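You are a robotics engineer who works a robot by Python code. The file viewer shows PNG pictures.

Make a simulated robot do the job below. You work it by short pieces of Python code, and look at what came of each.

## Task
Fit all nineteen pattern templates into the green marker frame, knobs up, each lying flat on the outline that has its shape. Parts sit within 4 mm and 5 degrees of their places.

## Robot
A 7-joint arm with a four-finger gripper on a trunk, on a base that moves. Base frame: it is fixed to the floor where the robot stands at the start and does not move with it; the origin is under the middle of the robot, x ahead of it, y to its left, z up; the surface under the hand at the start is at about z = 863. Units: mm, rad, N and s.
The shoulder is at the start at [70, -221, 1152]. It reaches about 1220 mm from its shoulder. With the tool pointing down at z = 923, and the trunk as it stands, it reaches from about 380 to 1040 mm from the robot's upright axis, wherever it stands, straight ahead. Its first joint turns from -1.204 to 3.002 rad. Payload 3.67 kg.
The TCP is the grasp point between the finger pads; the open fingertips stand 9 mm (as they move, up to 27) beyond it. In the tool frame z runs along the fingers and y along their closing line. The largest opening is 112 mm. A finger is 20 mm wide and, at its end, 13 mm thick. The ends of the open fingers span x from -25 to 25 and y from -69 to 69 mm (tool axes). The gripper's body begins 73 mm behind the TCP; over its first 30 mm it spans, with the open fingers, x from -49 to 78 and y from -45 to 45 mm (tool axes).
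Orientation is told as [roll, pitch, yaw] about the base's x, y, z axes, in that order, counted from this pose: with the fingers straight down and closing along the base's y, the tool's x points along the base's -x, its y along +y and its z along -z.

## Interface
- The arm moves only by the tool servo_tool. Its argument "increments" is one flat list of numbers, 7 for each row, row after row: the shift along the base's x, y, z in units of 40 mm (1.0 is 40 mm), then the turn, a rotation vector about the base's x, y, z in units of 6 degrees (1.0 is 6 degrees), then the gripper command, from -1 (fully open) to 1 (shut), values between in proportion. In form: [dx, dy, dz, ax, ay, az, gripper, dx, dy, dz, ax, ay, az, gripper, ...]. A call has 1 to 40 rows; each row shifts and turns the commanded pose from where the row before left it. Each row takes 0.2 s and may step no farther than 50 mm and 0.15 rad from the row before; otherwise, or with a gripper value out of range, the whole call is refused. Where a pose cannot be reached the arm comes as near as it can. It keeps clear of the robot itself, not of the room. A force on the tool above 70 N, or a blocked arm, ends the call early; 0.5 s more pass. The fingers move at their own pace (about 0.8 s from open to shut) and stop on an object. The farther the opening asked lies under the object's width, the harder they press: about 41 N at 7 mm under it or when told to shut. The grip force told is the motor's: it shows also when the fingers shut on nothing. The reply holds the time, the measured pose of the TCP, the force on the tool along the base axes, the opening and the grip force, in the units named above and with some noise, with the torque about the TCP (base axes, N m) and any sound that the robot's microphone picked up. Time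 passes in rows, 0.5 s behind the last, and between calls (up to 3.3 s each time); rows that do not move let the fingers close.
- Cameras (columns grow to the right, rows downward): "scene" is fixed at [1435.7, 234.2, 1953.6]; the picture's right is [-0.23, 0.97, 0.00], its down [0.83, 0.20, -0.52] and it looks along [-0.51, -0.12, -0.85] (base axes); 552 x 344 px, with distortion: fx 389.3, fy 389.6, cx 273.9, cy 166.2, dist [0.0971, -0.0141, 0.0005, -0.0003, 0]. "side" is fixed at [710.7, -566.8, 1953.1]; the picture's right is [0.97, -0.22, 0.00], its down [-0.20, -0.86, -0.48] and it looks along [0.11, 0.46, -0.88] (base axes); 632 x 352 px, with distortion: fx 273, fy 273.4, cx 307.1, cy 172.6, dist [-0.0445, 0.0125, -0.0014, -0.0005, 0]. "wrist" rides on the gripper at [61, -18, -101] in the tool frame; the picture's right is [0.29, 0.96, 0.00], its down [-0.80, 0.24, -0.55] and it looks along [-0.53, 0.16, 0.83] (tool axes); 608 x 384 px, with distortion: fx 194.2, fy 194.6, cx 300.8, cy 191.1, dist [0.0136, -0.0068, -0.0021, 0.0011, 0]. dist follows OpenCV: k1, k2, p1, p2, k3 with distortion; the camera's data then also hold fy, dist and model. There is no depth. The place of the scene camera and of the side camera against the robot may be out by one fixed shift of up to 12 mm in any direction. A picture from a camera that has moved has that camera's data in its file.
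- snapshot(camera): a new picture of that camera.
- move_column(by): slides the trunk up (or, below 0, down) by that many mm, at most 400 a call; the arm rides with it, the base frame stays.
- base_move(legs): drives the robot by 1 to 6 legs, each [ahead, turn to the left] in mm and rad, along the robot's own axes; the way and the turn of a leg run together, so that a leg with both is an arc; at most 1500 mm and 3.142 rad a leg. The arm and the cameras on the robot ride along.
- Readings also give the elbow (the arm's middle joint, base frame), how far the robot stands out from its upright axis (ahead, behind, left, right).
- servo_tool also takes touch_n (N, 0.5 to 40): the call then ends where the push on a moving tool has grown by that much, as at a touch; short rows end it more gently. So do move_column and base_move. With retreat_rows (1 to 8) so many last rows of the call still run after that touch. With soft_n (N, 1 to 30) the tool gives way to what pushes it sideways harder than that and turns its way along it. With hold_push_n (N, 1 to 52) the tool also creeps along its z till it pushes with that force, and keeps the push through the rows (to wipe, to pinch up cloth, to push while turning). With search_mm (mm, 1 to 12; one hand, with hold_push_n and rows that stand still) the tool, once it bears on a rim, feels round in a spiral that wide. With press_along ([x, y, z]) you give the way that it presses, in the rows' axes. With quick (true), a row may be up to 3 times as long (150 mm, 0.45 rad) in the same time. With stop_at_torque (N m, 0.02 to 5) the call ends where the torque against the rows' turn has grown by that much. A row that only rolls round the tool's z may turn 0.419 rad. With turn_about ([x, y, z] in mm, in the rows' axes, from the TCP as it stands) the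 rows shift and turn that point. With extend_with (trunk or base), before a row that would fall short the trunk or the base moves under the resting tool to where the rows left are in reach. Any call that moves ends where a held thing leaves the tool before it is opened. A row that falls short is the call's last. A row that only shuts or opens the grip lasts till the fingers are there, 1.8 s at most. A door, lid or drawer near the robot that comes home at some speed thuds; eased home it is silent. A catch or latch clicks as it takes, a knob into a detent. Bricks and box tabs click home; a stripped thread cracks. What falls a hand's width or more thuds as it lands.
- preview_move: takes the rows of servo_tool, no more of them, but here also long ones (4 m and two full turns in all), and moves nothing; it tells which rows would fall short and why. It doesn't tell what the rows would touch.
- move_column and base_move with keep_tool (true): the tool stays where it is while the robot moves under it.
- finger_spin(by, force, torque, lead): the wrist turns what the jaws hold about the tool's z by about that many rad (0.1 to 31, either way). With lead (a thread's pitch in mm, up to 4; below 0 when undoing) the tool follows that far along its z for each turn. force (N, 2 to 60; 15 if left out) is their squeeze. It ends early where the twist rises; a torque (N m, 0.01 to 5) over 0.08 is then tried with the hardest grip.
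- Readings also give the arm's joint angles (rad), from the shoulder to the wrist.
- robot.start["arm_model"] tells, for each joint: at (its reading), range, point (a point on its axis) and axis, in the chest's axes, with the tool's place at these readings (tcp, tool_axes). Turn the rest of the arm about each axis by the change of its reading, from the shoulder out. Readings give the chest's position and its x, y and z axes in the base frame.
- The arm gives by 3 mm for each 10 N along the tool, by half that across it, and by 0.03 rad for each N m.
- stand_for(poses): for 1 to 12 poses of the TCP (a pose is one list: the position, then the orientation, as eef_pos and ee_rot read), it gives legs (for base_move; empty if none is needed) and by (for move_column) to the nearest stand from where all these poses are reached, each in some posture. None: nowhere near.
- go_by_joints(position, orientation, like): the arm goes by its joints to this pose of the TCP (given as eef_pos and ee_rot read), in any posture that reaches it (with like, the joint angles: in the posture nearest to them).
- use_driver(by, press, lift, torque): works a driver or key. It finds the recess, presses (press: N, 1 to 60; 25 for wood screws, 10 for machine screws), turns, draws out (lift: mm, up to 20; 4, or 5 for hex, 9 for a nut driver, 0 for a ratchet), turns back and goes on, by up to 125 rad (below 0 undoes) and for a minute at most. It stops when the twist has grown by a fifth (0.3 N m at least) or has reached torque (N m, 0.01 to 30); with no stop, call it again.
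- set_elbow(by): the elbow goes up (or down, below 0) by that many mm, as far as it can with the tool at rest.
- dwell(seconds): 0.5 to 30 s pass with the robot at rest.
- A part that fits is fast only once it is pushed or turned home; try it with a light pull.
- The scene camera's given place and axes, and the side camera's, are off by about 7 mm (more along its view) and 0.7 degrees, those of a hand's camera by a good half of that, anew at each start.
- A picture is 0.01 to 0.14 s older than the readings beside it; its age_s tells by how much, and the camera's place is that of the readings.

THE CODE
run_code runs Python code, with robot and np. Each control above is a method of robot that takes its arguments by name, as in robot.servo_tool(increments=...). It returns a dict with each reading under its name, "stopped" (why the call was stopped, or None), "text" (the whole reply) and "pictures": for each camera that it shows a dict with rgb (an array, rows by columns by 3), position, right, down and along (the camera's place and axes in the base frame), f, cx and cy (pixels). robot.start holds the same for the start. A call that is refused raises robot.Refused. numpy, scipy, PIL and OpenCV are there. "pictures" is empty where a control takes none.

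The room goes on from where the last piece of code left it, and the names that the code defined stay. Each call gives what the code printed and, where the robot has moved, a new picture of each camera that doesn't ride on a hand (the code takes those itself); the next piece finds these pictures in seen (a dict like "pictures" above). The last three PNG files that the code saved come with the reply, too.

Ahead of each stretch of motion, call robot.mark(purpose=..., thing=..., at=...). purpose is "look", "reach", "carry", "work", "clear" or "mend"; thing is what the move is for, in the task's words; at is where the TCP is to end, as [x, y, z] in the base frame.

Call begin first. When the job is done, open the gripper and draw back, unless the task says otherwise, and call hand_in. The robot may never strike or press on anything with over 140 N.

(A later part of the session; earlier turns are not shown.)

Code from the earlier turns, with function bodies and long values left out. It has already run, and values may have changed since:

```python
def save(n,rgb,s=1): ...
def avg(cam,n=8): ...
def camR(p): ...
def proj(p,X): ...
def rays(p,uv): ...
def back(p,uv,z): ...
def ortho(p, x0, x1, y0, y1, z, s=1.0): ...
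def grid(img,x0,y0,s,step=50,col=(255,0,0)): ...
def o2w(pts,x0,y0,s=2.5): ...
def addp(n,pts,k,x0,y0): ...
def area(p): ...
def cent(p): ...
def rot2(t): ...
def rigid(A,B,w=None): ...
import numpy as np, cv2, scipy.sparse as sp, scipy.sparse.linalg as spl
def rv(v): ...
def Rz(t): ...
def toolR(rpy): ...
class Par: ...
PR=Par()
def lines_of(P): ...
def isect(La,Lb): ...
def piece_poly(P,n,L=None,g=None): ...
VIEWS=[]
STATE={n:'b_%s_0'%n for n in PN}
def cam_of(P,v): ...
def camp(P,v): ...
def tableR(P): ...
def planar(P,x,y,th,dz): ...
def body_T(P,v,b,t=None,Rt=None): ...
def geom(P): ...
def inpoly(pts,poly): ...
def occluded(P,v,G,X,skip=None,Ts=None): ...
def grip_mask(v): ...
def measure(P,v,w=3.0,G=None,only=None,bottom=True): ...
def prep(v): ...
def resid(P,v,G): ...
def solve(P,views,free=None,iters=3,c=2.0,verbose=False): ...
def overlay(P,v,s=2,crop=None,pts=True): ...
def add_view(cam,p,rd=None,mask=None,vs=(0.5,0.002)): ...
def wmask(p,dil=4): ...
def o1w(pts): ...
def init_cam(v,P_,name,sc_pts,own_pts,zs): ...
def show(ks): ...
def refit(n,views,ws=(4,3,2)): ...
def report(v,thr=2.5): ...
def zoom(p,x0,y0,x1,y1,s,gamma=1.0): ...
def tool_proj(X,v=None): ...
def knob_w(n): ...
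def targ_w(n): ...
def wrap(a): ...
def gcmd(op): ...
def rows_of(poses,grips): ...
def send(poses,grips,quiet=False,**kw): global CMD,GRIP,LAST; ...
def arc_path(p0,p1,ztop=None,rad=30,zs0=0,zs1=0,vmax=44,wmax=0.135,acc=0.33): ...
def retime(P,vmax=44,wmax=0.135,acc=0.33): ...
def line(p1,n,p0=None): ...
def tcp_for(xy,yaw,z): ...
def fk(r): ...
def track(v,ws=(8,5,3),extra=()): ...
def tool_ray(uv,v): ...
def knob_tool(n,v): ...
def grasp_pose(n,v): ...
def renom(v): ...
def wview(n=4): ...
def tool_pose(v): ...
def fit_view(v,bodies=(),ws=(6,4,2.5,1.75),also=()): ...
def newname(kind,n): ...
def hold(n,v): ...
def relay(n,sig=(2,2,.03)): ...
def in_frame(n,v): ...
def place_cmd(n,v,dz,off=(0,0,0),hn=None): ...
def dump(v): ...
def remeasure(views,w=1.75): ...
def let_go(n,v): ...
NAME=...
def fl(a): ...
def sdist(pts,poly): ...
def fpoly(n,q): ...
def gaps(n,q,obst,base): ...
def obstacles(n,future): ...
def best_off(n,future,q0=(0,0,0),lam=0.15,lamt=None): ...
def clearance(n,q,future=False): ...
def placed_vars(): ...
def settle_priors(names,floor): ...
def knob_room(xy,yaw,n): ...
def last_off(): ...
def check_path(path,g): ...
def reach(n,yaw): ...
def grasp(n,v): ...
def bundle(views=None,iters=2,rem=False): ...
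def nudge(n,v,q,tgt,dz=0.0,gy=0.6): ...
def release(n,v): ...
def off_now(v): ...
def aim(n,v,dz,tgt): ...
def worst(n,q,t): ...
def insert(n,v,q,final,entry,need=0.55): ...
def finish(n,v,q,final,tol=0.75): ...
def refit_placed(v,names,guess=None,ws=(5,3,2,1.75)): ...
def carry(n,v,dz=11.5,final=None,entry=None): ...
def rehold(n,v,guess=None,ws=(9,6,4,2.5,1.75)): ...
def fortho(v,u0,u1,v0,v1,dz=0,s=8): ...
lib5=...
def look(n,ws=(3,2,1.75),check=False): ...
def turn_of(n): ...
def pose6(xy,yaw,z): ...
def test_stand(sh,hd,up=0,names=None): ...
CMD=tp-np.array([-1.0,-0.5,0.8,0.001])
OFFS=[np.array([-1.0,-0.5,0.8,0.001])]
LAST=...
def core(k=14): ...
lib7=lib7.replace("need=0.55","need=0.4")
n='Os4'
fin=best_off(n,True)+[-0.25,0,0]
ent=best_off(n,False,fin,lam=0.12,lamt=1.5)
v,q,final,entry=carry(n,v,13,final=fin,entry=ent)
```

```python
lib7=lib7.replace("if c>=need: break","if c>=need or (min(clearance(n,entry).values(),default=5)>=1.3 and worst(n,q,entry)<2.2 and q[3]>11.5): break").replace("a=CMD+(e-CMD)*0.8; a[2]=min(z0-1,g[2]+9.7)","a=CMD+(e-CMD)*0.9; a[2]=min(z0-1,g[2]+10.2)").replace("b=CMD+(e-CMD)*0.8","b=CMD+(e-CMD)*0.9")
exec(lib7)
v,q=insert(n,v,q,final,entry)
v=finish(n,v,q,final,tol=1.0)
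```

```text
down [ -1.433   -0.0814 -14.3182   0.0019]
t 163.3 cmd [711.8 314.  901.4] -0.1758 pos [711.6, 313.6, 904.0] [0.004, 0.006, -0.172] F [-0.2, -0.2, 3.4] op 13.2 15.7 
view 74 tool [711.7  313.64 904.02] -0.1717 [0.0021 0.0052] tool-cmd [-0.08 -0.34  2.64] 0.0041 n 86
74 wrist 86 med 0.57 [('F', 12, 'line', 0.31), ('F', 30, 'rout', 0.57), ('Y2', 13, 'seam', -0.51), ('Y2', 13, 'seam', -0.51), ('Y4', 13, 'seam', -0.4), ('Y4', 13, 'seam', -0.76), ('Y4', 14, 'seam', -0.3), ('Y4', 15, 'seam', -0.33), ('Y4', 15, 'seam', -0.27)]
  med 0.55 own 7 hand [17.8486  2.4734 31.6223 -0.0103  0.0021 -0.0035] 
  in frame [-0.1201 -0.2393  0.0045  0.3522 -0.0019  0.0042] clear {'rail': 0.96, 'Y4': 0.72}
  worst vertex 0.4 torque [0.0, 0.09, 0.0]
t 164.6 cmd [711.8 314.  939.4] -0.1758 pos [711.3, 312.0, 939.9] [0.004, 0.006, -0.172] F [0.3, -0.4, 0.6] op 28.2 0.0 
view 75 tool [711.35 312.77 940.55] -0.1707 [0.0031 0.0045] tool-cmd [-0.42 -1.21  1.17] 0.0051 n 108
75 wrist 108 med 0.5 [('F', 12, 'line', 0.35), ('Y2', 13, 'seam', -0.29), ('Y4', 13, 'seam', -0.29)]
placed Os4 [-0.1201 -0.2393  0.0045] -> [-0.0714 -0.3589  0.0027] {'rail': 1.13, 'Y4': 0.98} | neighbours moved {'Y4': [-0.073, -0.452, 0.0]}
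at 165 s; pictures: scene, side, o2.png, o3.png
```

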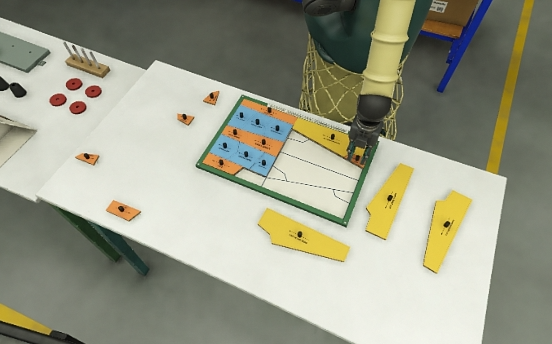

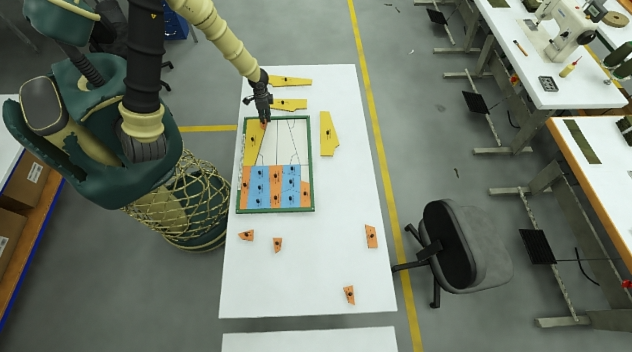

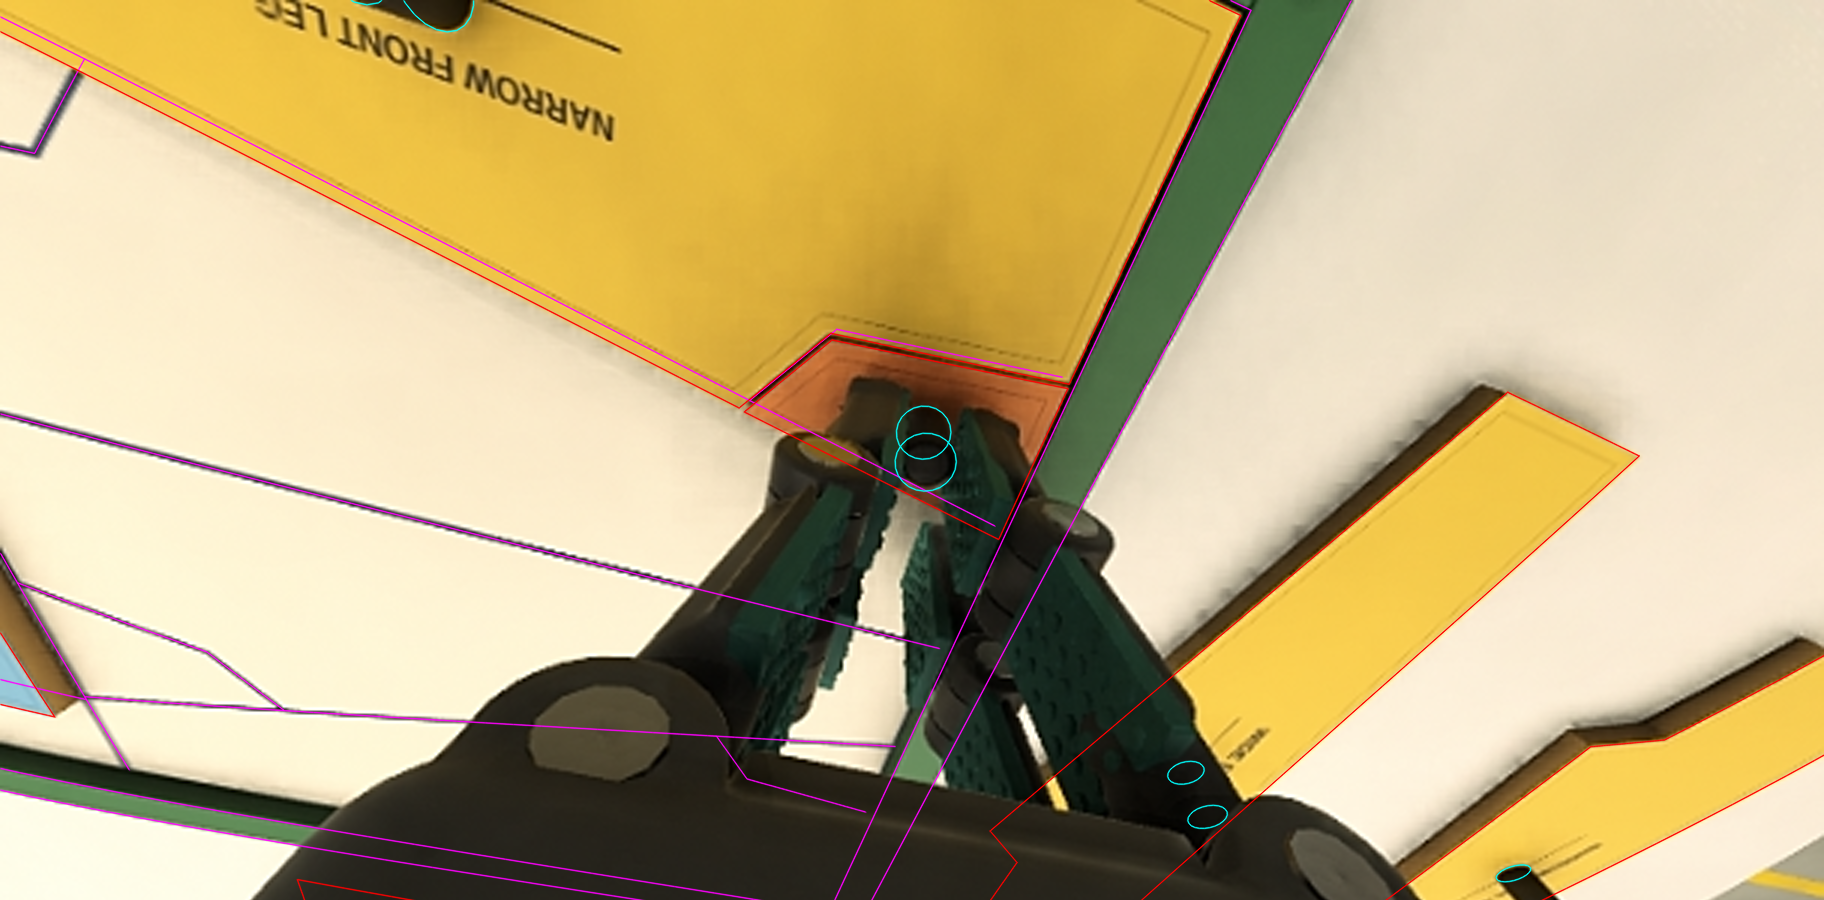

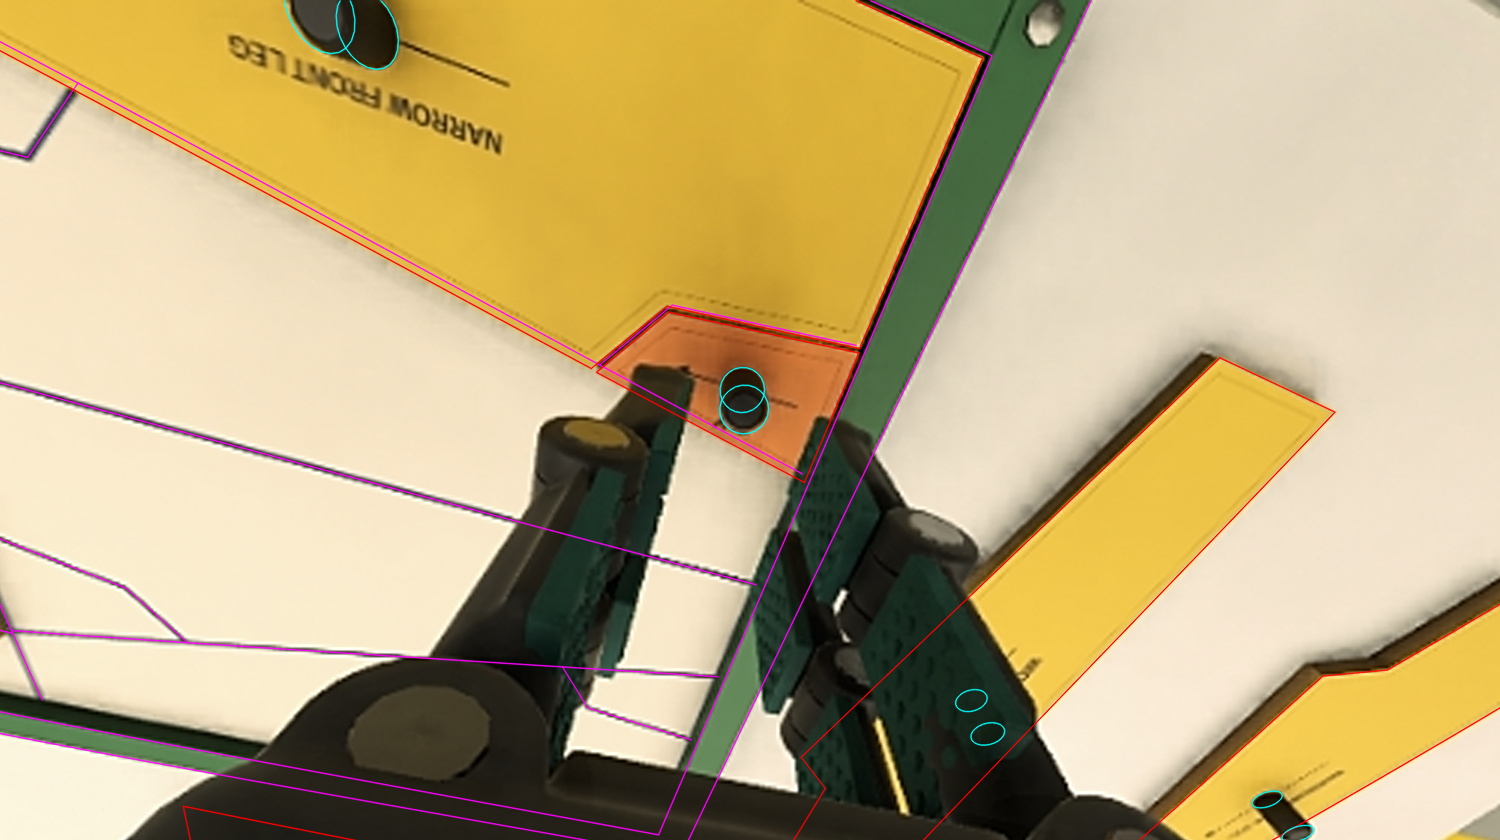

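```python
bundle(core())
YAW=dict(Om2=105,Os3=-115,Y2=76,Y1=-14,Os1=40,Os2=-13,Y3=69)
picks={m:pose6(knob_w(m),np.radians(y),898.) for m,y in YAW.items()}
places={m:pose6(targ_w(m),wrap(np.radians(y)+turn_of(m)),903.) for m,y in YAW.items()}
bc=np.array([117.,271.5]); dh=-0.41
def tr(p,dz=0): return np.r_[bc+rot2(-dh)@(np.array(p[:2])-bc),p[2]+dz,p[5]-dh]
ok=True
for m in YAW:
    a,c=picks[m],places[m]; path=[tr(places['Y1'],50),tr(a,45),tr(a),tr(a,60),(tr(a,60)+tr(c,55))/2,tr(c,55),tr(c)]
    t=robot.preview_move(increments=rows_of(path,[0.5]*7))['text']; print(m,np.round(np.degrees([a[5],c[5]])),t[:200]); ok&='every row' in t
assert ok
n='Om2'
robot.mark(purpose='reach',thing=NAME[n],at=fl(picks[n]))
y0=CMD[3]; r=robot.base_move(legs=[[0,dh]]); LAST=r; print(r['text'])
CMD=np.r_[r['eef_pos'],y0+dh]
v=wview(); print(fit_view(v,[])); tp,_=tool_pose(v); o=np.mean(OFFS[-8:],0); CMD=tp-o; v['cmd']=CMD.copy(); dump(v); report(v); OFFS=[o]
save('o1.png',overlay(PR,v,3,(0,0,608,300),pts=False))
```

```text
bundle 38 0.474 10 s {'z0': 858.13, 'zq': 0.66, 'zs': 5.41, 'th': 8.2, 'hr': 13.95, 'wr': 15.2, 'hu': 150.77, 'hv': 240.85, 'g': 0.52, 'eb': 0.74, 'sl': 3.51} [-1.2917  0.7534 -0.3276  0.0077  0.0055  0.0014] [722.2718  96.3223  -0.1866]
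Om2 [105. -76.] every row is in reach
Os3 [-115.   53.] every row is in reach
Y2 [ 76. -11.] every row is in reach
Y1 [-14. -11.] every row is in reach
Os1 [ 40. -52.] every row is in reach
Os2 [-13. -11.] every row is in reach
Y3 [ 69. -11.] every row is in reach
time: 166.3
eef_pos: [679.2, 73.5, 940.2]
ee_rot: [0.002, 0.006, -0.592]
contact_force: [-0.1, 0.2, 0.7]
ft_torque: [-0.01, 0.01, 0.01]
opening: 28.2
finger_force: 0.1
joint angles: [2.648, -0.168, -0.033, 2.257, 0.415, -0.426, 0.25]
elbow: [461.1, 134.4, 1588.7]
trunk travel left (down, up): [-600.0, 240.0]
robot x, y, heading: [115.4, 274.0, -0.006]
stands out: [630.0, 280.0, 300.0, 300.0]
chest position: [117.2, 271.3, 1151.9]
chest axes: [[1.0, -0.0087, -0.0002], [0.0087, 1.0, -0.0002], [0.0002, 0.0002, 1.0]]
0.854464016890741
view 76 tool [678.94  72.77 940.29] -0.5912 [0.0011 0.0051] tool-cmd [-0.29 -0.69  1.08] 0.0003 n 176
76 wrist 176 med 0.85 [('F', 24, 'rin', 0.59), ('F', 27, 'rin', 0.5), ('F', 27, 'rin', 0.53), ('Bc2', 12, 'seam', -0.46), ('Bc2', 12, 'seam', -0.28), ('Ol', 9, 'seam', 0.4), ('Ol', 9, 'seam', 0.39), ('Ol', 10, 'seam', -0.26), ('Ol', 11, 'seam', -1.07), ('Ol', 11, 'seam', -0.99), ('Y4', 5, 'top', -0.52), ('Y4', 13, 'seam', 0.33), ('Y4', 17, 'seam', -0.26)]
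at 166 s; pictures: scene, side, o1.png
```

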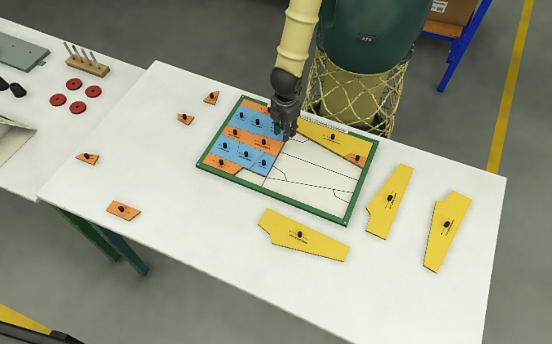

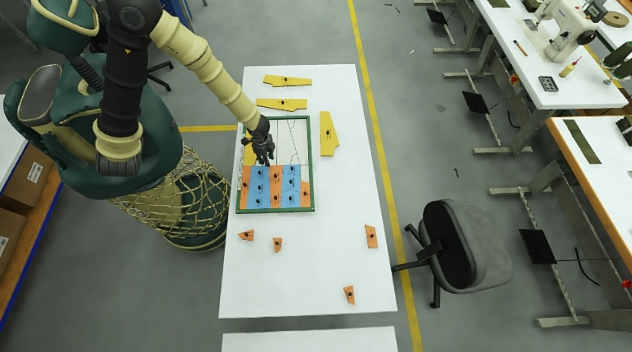

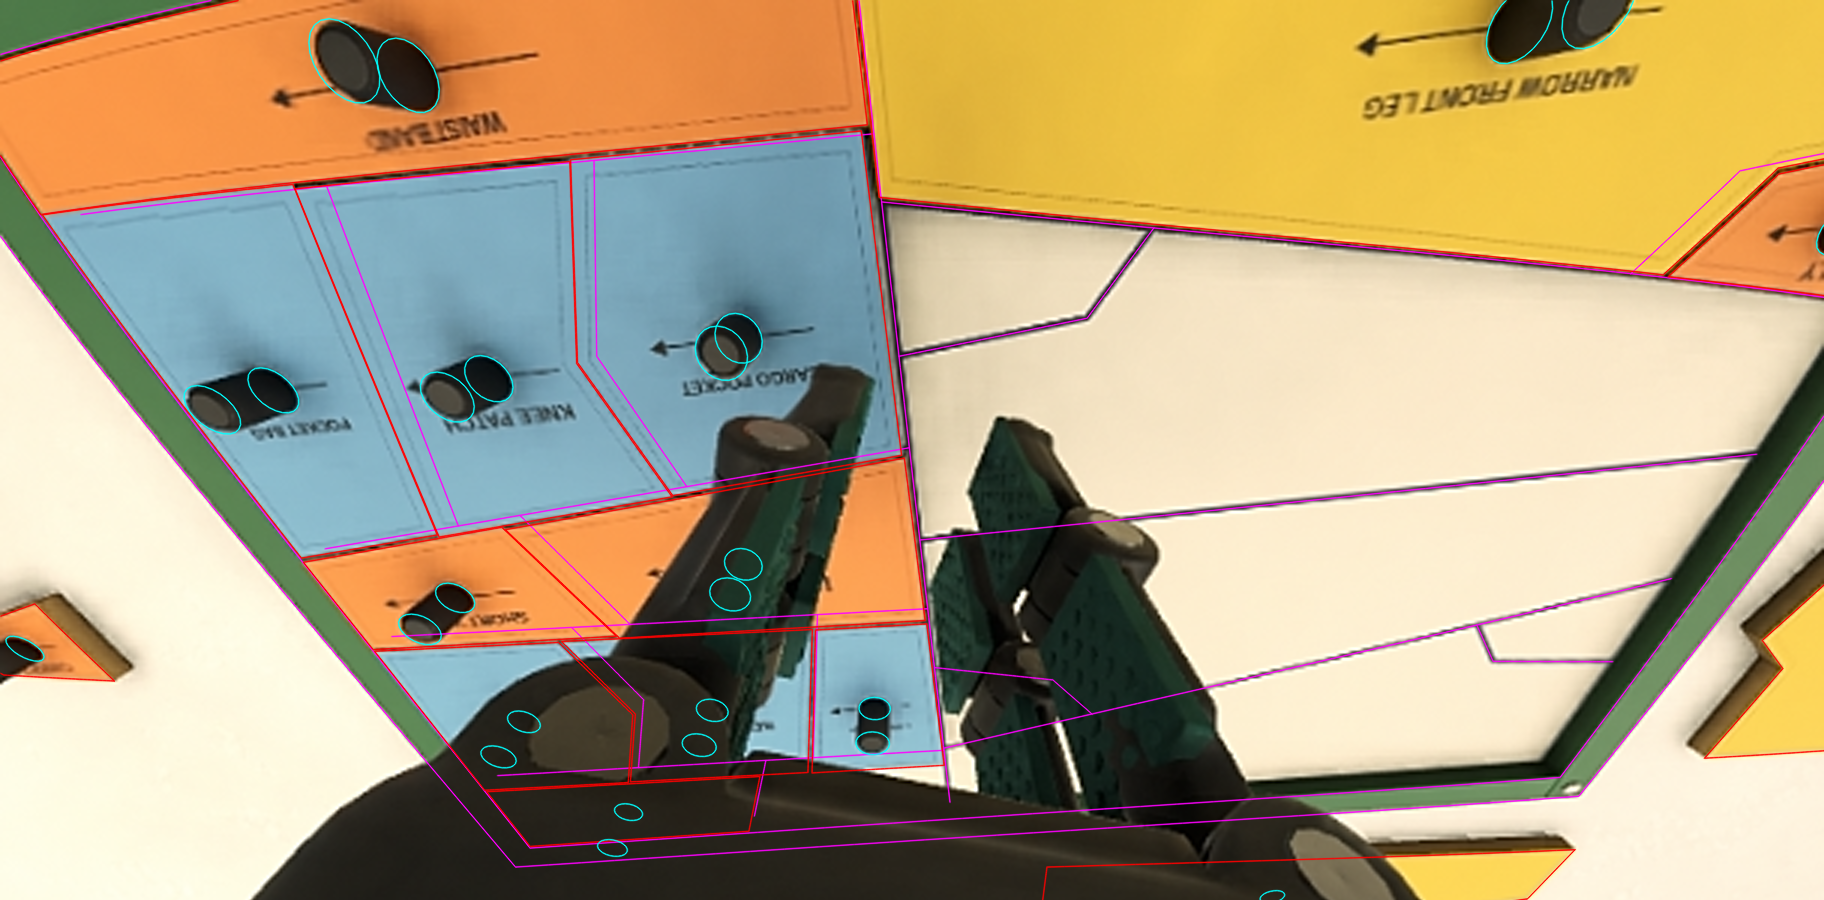

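```python
n='Om2'
fin=best_off(n,True); fin[1]=-0.2; ent=best_off(n,False,fin+[0,1.8,0],lam=0.1,lamt=1.0); print(fin,clearance(n,fin),ent,clearance(n,ent))
v=reach(n,np.radians(YAW[n])); print(LAST['chest axes'][1][2],LAST['chest axes'][0][2],LAST['joint angles'])
assert abs(LAST['chest axes'][1][2])<0.003 and abs(LAST['chest axes'][0][2])<0.003
v=grasp(n,v); v,q,final,entry=carry(n,v,13,final=fin,entry=ent); print(LAST['joint angles'])
```

```text
[-0.00662729 -0.2         0.00009738] {'rail': 0.86, 'Bc2': 1.32, 'Bq2': 0.86, 'Om4': 1.02} [-0.01295844  1.53870497  0.00011753] {'rail': 0.87, 'Bc2': 1.27, 'Bq2': 0.81, 'Om4': 2.64}
room pick (99, None)
t 171.1 cmd [1032.2 -328.3  934.9] 1.8326 pos [1031.7, -328.8, 936.1] [0.006, 0.006, 1.835] F [-0.4, 0.4, -0.6] op 28.2 0.0 
view 77 tool [1031.54 -327.96  935.74] 1.835 [0.0023 0.0059] tool-cmd [-0.66  0.32  0.79] 0.0024 n 38
77 wrist 38 med 0.51 [('Os3', 3, 'top', 0.62), ('Os3', 3, 'top', 0.54)]
med 0.51 own edges 5 rms px 0.08 max 0.22 moved [0.078 0.548 0.002] knob [15.2 -0.4 69.4]
0.0005 -0.0004 [2.051, 0.574, 0.257, 0.93, -0.546, -1.154, -2.007]
t 172.8 cmd [1033.6 -328.3  897.1] 1.8326 pos [1033.5, -329.5, 896.9] [0.005, 0.006, 1.832] F [0.2, 0.3, -0.2] op 12.8 16.8 
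view 78 tool [1034.1  -328.63  897.74] 1.8329 [0.0029 0.005 ] tool-cmd [ 0.49 -0.34  0.6 ] 0.0003 n 26
78 wrist 26 med 0.44 []
shift in grasp [ 1.51   0.08  -0.001] knob [14.4  0.4 31.4]
final [-0.0066 -0.2     0.0001] {'rail': 0.86, 'Os1': 2.69, 'Bc2': 1.32, 'Bq2': 0.86, 'Y3': 1.09, 'Om4': 1.02} entry [-0.013   1.5387  0.0001] {'rail': 0.87, 'Bc2': 1.27, 'Bq2': 0.81, 'Om4': 2.64} room (28.2, 'Bq2')
t 178.7 cmd [840.5 -14.3 915.7] -1.3272 pos [838.5, -15.2, 916.6] [0.002, 0.006, -1.324] F [1.5, 0.6, -0.7] op 12.8 15.9 
  in-hand change [-0.037 -0.102 -0.062  0.002 -0.002  0.02 ] +- [0.055 0.205 1.013 0.004 0.022 0.021]
view 79 tool [838.96 -15.54 917.23] -1.3234 [0.0009 0.0072] tool-cmd [-1.54 -1.21  1.58] 0.0038 n 142
79 wrist 142 med 0.76 [('Os2', 8, 'seam', -1.13), ('Y1', 10, 'bot', -0.62), ('Y1', 10, 'bot', -0.56)]
  med 0.76 own 6 hand [11.1653 -0.7102 31.2579  1.1399 -0.0017 -0.0034] 
  in frame [-1.3001  0.7763  0.0032 13.6339 -0.0025  0.0032] clear {'rail': 2.01, 'Bc2': 0.04, 'Bq2': -0.42, 'Om4': 1.47}
[2.396, -0.162, -0.26, 1.859, 0.518, -0.639, 0.799]
at 179 s; pictures: scene, side, o1.png, o2.png
```

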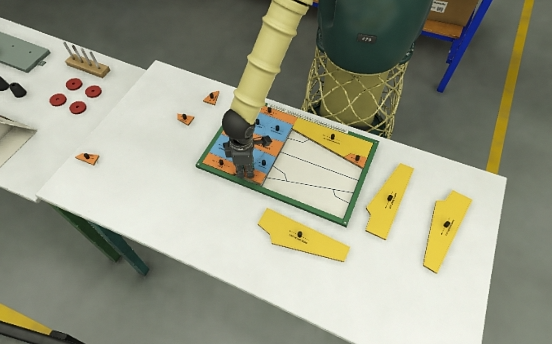

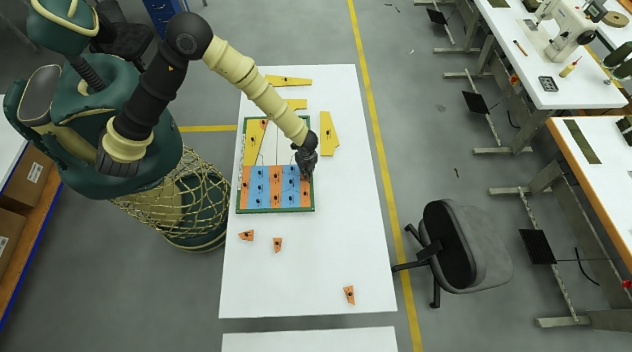

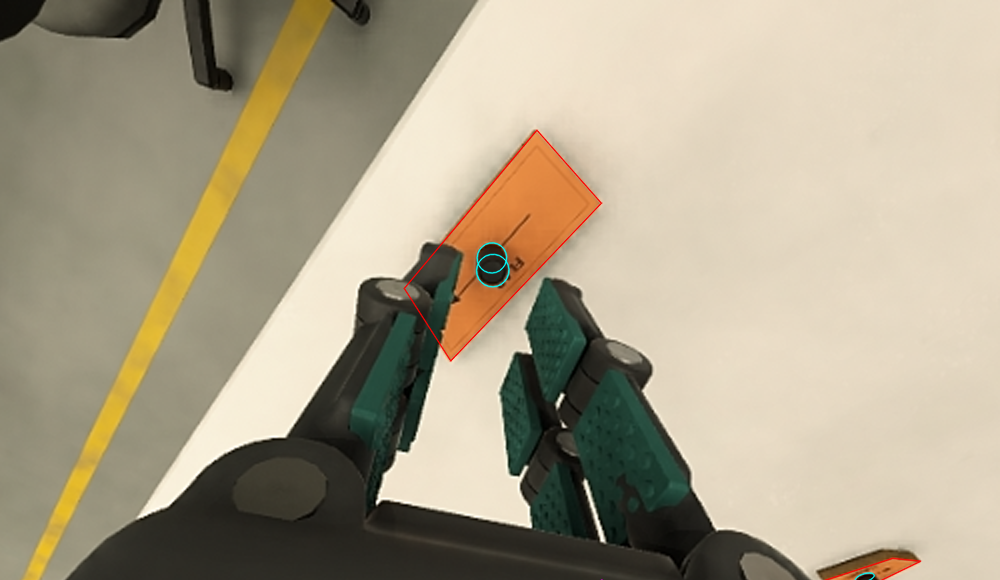

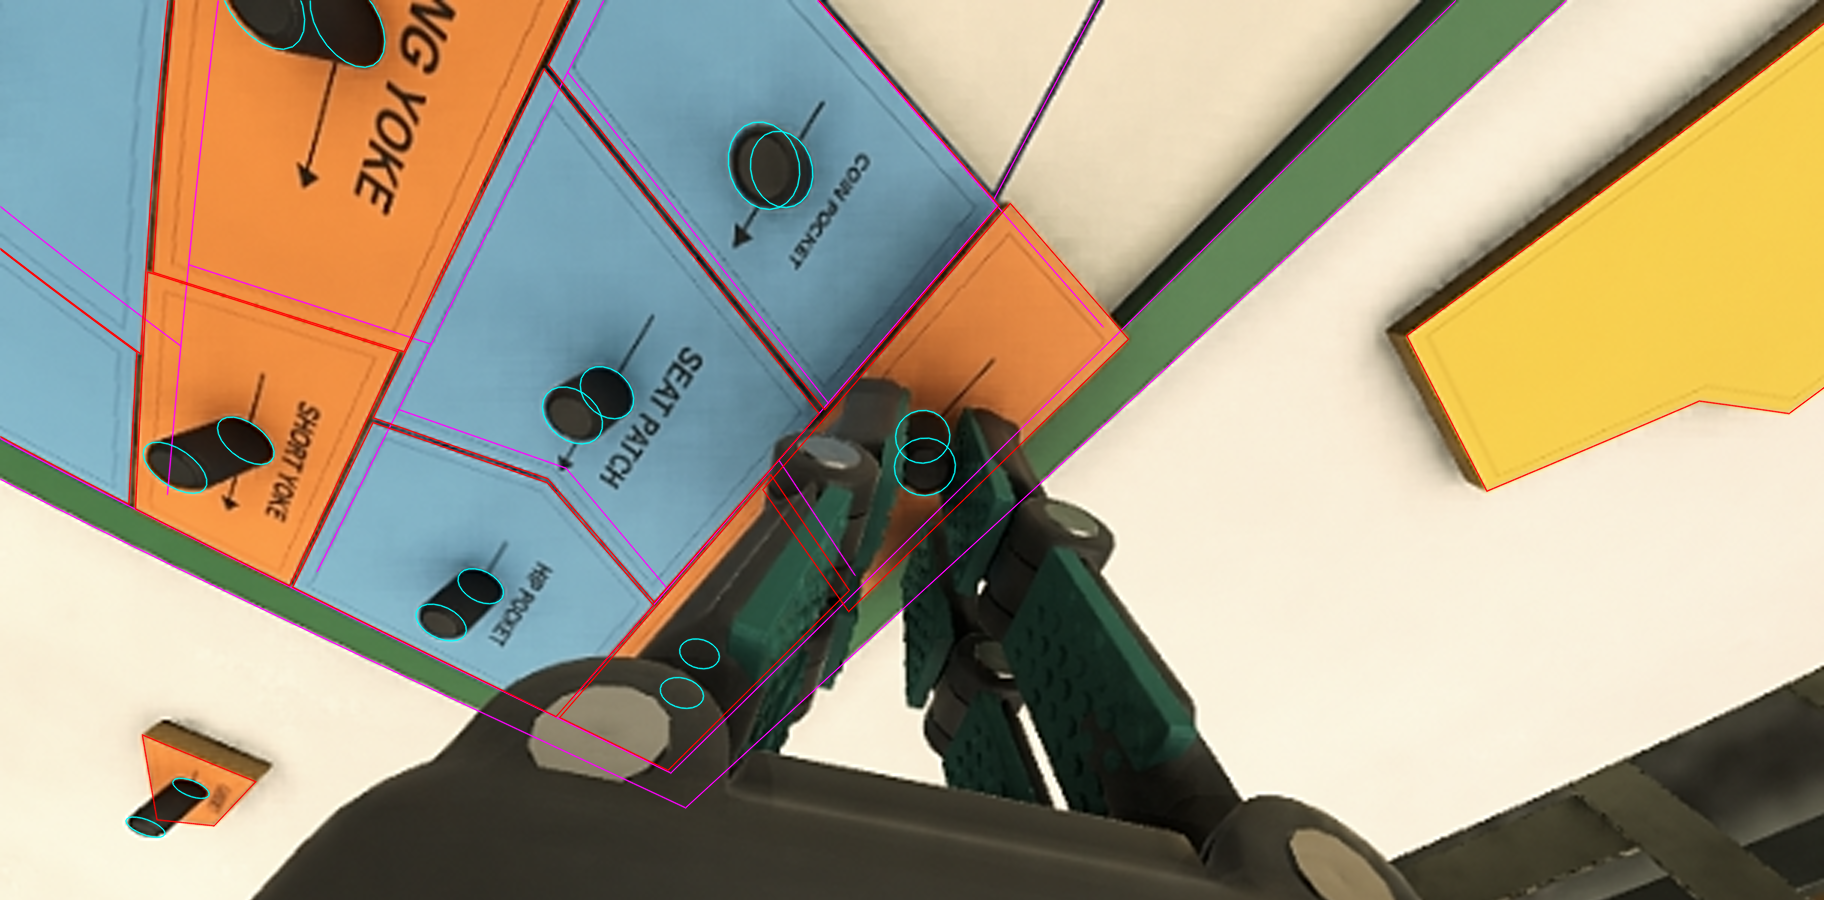

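```python
v,q=insert(n,v,q,final,entry)
v=finish(n,v,q,final,tol=1.0)
```

```text
line up [ 1.1241  0.3957 -3.4337 -0.002 ]
t 179.6 cmd [841.6 -13.9 912.2] -1.3292 pos [840.6, -15.0, 912.9] [0.002, 0.005, -1.333] F [0.1, -0.1, 0.6] op 12.8 16.8 
view 80 tool [839.88 -15.03 913.39] -1.3318 [0.0005 0.0075] tool-cmd [-1.75 -1.09  1.17] -0.0026 n 142
80 wrist 142 med 0.79 [('Os2', 8, 'seam', -0.89), ('Y1', 10, 'bot', -0.62), ('Y1', 10, 'bot', -0.55)]
  med 0.76 own 6 hand [11.1625 -0.7121 31.2561  1.14   -0.0014 -0.0024] 
  in frame [-0.4258  1.494  -0.0052  9.7977 -0.0031  0.0043] clear {'rail': 1.03, 'Bc2': 0.76, 'Bq2': 0.33, 'Om4': 2.26}
line up [ 0.2508 -0.0531  0.0001  0.0035]
t 180.1 cmd [841.9 -14.  912.2] -1.3257 pos [841.1, -15.3, 913.3] [0.002, 0.007, -1.324] F [0.1, -0.2, -0.4] op 12.8 16.0 
view 81 tool [840.26 -15.22 913.85] -1.3234 [0.0002 0.0077] tool-cmd [-1.62 -1.24  1.62] 0.0023 n 146
81 wrist 146 med 0.83 [('Os2', 8, 'seam', -0.97), ('Om1', 1, 'top', -0.63), ('Om1', 1, 'top', -0.81), ('Y1', 10, 'bot', -0.61), ('Y1', 10, 'bot', -0.56), ('Om3', 3, 'top', -0.58), ('Om3', 3, 'top', -0.65)]
  med 0.84 own 6 hand [11.1612 -0.7108 31.2708  1.14   -0.0013 -0.0015] 
  in frame [-0.108   1.3262  0.0032 10.2392 -0.0038  0.0052] clear {'rail': 0.81, 'Bc2': 1.22, 'Bq2': 0.76, 'Om4': 2.41}
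down [ -0.3424  -1.6027 -10.5391  -0.0023]
t 181.6 cmd [841.5 -15.6 901.7] -1.328 pos [840.5, -16.7, 904.2] [0.002, 0.007, -1.324] F [0.9, 0.6, 0.9] op 12.8 16.6 
view 82 tool [839.59 -17.15 903.17] -1.3232 [0.0006 0.0081] tool-cmd [-1.94 -1.56  1.49] 0.0048 n 140
82 wrist 140 med 0.83 [('Os2', 8, 'seam', -1.17), ('Y1', 10, 'bot', -0.58), ('Y1', 10, 'bot', -0.53)]
  med 0.82 own 6 hand [11.1557 -0.6857 31.2799  1.1399 -0.0011 -0.0017] 
  in frame [-0.3822 -0.6675  0.0033 -0.4385 -0.0034  0.0057] clear {'rail': 1.08, 'Bc2': 1.0, 'Bq2': 0.54, 'Om4': 0.45}
  worst vertex 0.75 torque [0.03, 0.04, 0.0]
t 182.8 cmd [841.5 -15.6 939.7] -1.328 pos [840.0, -16.8, 940.6] [0.0, 0.007, -1.333] F [-0.2, 0.1, -0.9] op 28.0 0.0 
view 83 tool [839.9  -17.09 940.89] -1.3316 [0.0017 0.0069] tool-cmd [-1.64 -1.5   1.21] -0.0036 n 138
83 wrist 138 med 0.56 [('F', 24, 'rin', 0.48), ('Os2', 8, 'seam', -1.03), ('Bq2', 10, 'seam', -0.36), ('Y1', 10, 'bot', -0.5), ('Y1', 10, 'bot', -0.48)]
placed Om2 [-0.3822 -0.6675  0.0033] -> [-0.2081 -0.3291  0.0001] {'rail': 1.06, 'Bc2': 1.17, 'Bq2': 0.75, 'Om4': 0.83} | neighbours moved {'Bc2': [0.0, -0.102, 0.001], 'Bq2': [-0.1, -0.109, 0.0], 'Om4': [0.0, 0.0, 0.0]}
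at 183 s; pictures: scene, side, o2.png, o3.png
```

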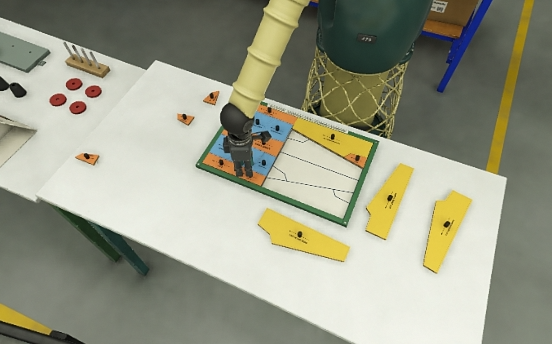

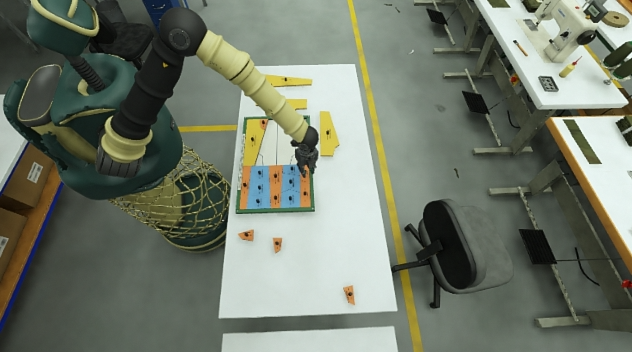

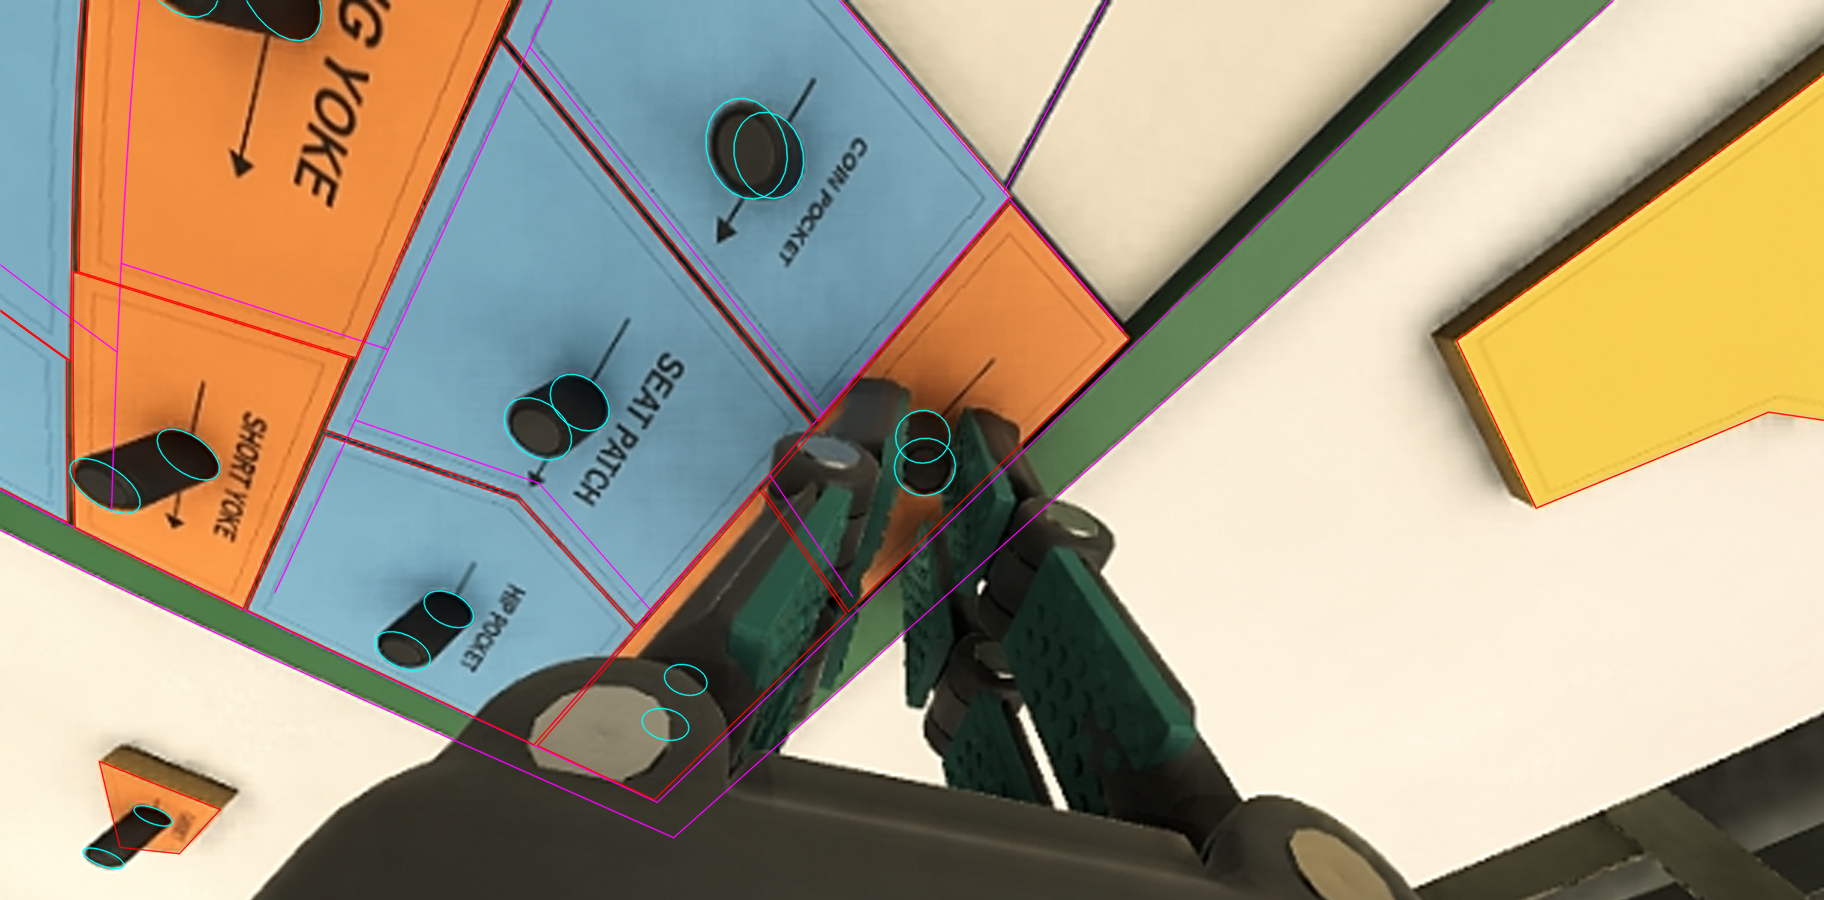

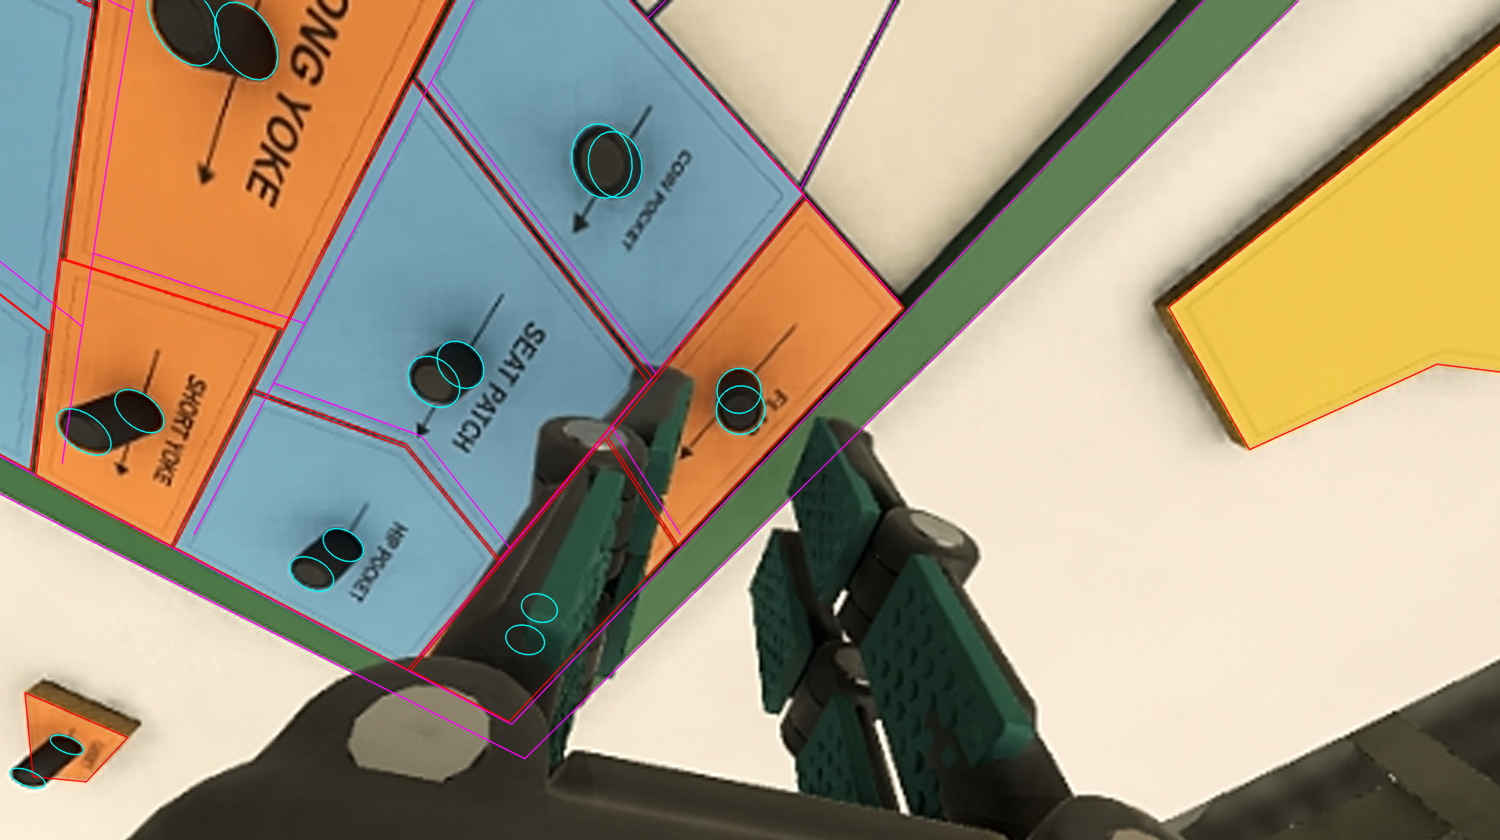

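```python
bundle(core())
lib5=lib5.replace("def reach(n,yaw):","def reach(n,yaw,**kw):").replace("ztop=max(CMD[2],goal[2])+8); g=","ztop=max(CMD[2],goal[2])+8,**kw); g=").replace("def carry(n,v,dz=11.5,final=None,entry=None):","def carry(n,v,dz=11.5,final=None,entry=None,**kw):").replace("zs0=22,zs1=16))+[goal]","zs0=22,zs1=16,**kw))+[goal]")
exec(lib5)
n='Os3'
fin=np.array([-0.75,-0.8,0]); ent=np.array([1.6,0.6,0]); print(fin,clearance(n,fin),clearance(n,fin,True),ent,clearance(n,ent))
v=reach(n,np.radians(YAW[n]),vmax=36,acc=0.2); print(LAST['chest axes'][1][2],LAST['chest axes'][0][2],LAST['joint angles'])
assert abs(LAST['chest axes'][1][2])<0.003 and abs(LAST['chest axes'][0][2])<0.003
v=grasp(n,v); v,q,final,entry=carry(n,v,13,final=fin,entry=ent); print(LAST['joint angles'])
```

```text
bundle 40 0.485 8 s {'z0': 858.32, 'zq': 0.7, 'zs': 5.41, 'th': 8.16, 'hr': 13.91, 'wr': 15.24, 'hu': 150.74, 'hv': 240.82, 'g': 0.51, 'eb': 0.73, 'sl': 3.53} [-1.2838  0.702  -0.4545  0.0078  0.0055  0.0013] [722.2406  96.1803  -0.1864]
[-0.75 -0.8   0.  ] {'Bv1': 1.96, 'Y4': 0.63} {'Bv1': 1.96, 'Y2': 1.67, 'Y4': 0.63} [1.6 0.6 0. ] {'Bv1': 3.35, 'Y4': 2.66}
room pick (99, None)
t 187.8 cmd [ 883.2 -542.9  934.9] -2.0071 pos [881.8, -543.2, 936.1] [0.004, 0.013, -2.007] F [0.2, 0.0, 0.5] op 28.0 0.2 
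view 84 tool [ 882.08 -543.26  936.11] -2.006 [0.0027 0.0112] tool-cmd [-1.11 -0.35  1.18] 0.0011 n 16
84 wrist 16 med 0.45 []
med 0.45 own edges 8 rms px 0.13 max 0.37 moved [0.247 0.523 0.003] knob [13.5 -0.1 69.6]
0.0009 -0.0004 [2.061, 0.443, -0.686, 0.991, 0.478, -1.11, 1.07]
t 189.9 cmd [ 881.8 -543.4  896.9] -2.0071 pos [880.3, -544.9, 897.3] [0.006, 0.003, -2.005] F [0.7, 0.5, 1.3] op 12.7 19.6 
view 85 tool [ 881.03 -544.88  898.  ] -2.0051 [0.006  0.0045] tool-cmd [-0.78 -1.46  1.09] 0.002 n 12
85 wrist 12 med 0.35 []
shift in grasp [-0.304 -0.38  -0.002] knob [15.6  0.  31.4]
final [-0.75 -0.8   0.  ] {'Bv1': 1.96, 'Y2': 1.67, 'Y4': 0.63} entry [1.6 0.6 0. ] {'Bv1': 3.35, 'Y4': 2.66} room (45.2, 'Bv1')
t 192.0 cmd [658.2 122.7 915.5] 0.9316 pos [835.3, -404.9, 955.5] [0.006, 0.006, -1.388] F [0.0, 0.0, -0.8] op 7.2 0.0 STOP:stopped in row 9: the held thing left the tool; the commanded pose is now the measured one
Traceback (most recent call last):
  File "code65", line 9, in <module>
    v=grasp(n,v); v,q,final,entry=carry(n,v,13,final=fin,entry=ent); print(LAST['joint angles'])
                                  ~~~~~^^^^^^^^^^^^^^^^^^^^^^^^^^^^
AssertionError
at 192 s; pictures: scene, side, o1.png
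```

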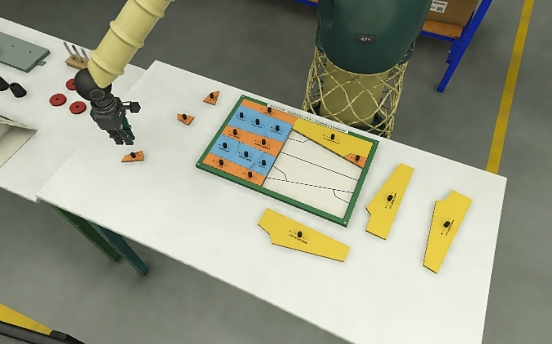

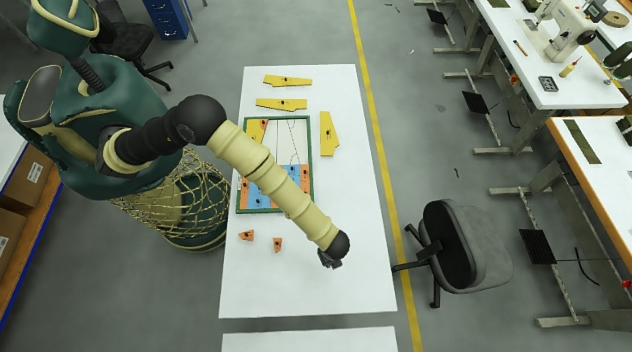

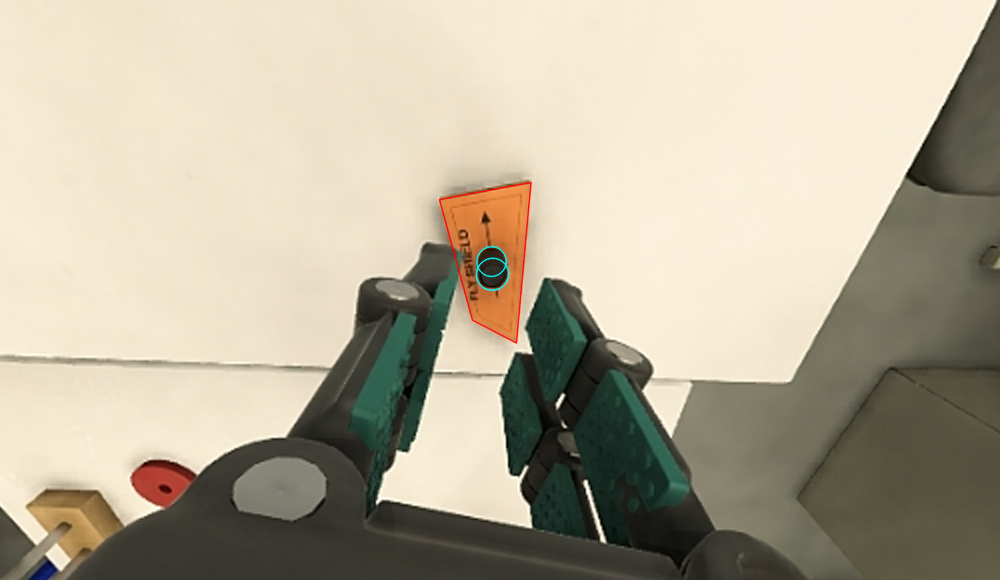

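```python
print(LAST['text'])
CMD=np.r_[LAST['eef_pos'],LAST['ee_rot'][2]]
STATE[n]=None
v=wview(); save('o1.png',v['p']['rgb'].clip(0,255).astype(np.uint8),2)
S=avg('scene',6); vs=add_view('scene',S)
save('o2.png',grid(ortho(camp(PR,vs),760,960,-560,-300,866,4),760,-560,4,20))
g85=VIEWS[85]; save('o3.png',zoom(g85['p'],255,85,365,245,7,0.55)); print(PR[g85['state'][n]], [k for k in PR.ix if 'Os3' in k])
```

```text
time: 192.0
eef_pos: [835.3, -404.9, 955.5]
ee_rot: [0.006, 0.006, -1.388]
contact_force: [0.0, 0.0, -0.8]
ft_torque: [0.05, -0.01, 0.02]
opening: 7.2
finger_force: 0.0
joint angles: [2.321, 0.295, -0.592, 1.473, 0.333, -0.864, 0.548]
elbow: [563.5, -124.4, 1464.8]
joints allow a turn about the tool's z of: [2.967, -4.363]
trunk travel left (down, up): [-600.0, 240.0]
robot x, y, heading: [115.5, 274.0, -0.004]
stands out: [791.0, 280.0, 300.0, 743.0]
chest position: [118.0, 268.0, 1151.7]
chest axes: [[1.0, -0.0074, -0.0012], [0.0074, 1.0, 0.0034], [0.0012, -0.0034, 1.0]]
stopped in row 9: the held thing left the tool; the commanded pose is now the measured one
[ 890.0725486  -529.52610867   -3.12408828] ['b_Os3_0', 'b_Os3_1', 'h_Os3_0']
at 192 s; pictures: o1.png, o2.png, o3.png
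```

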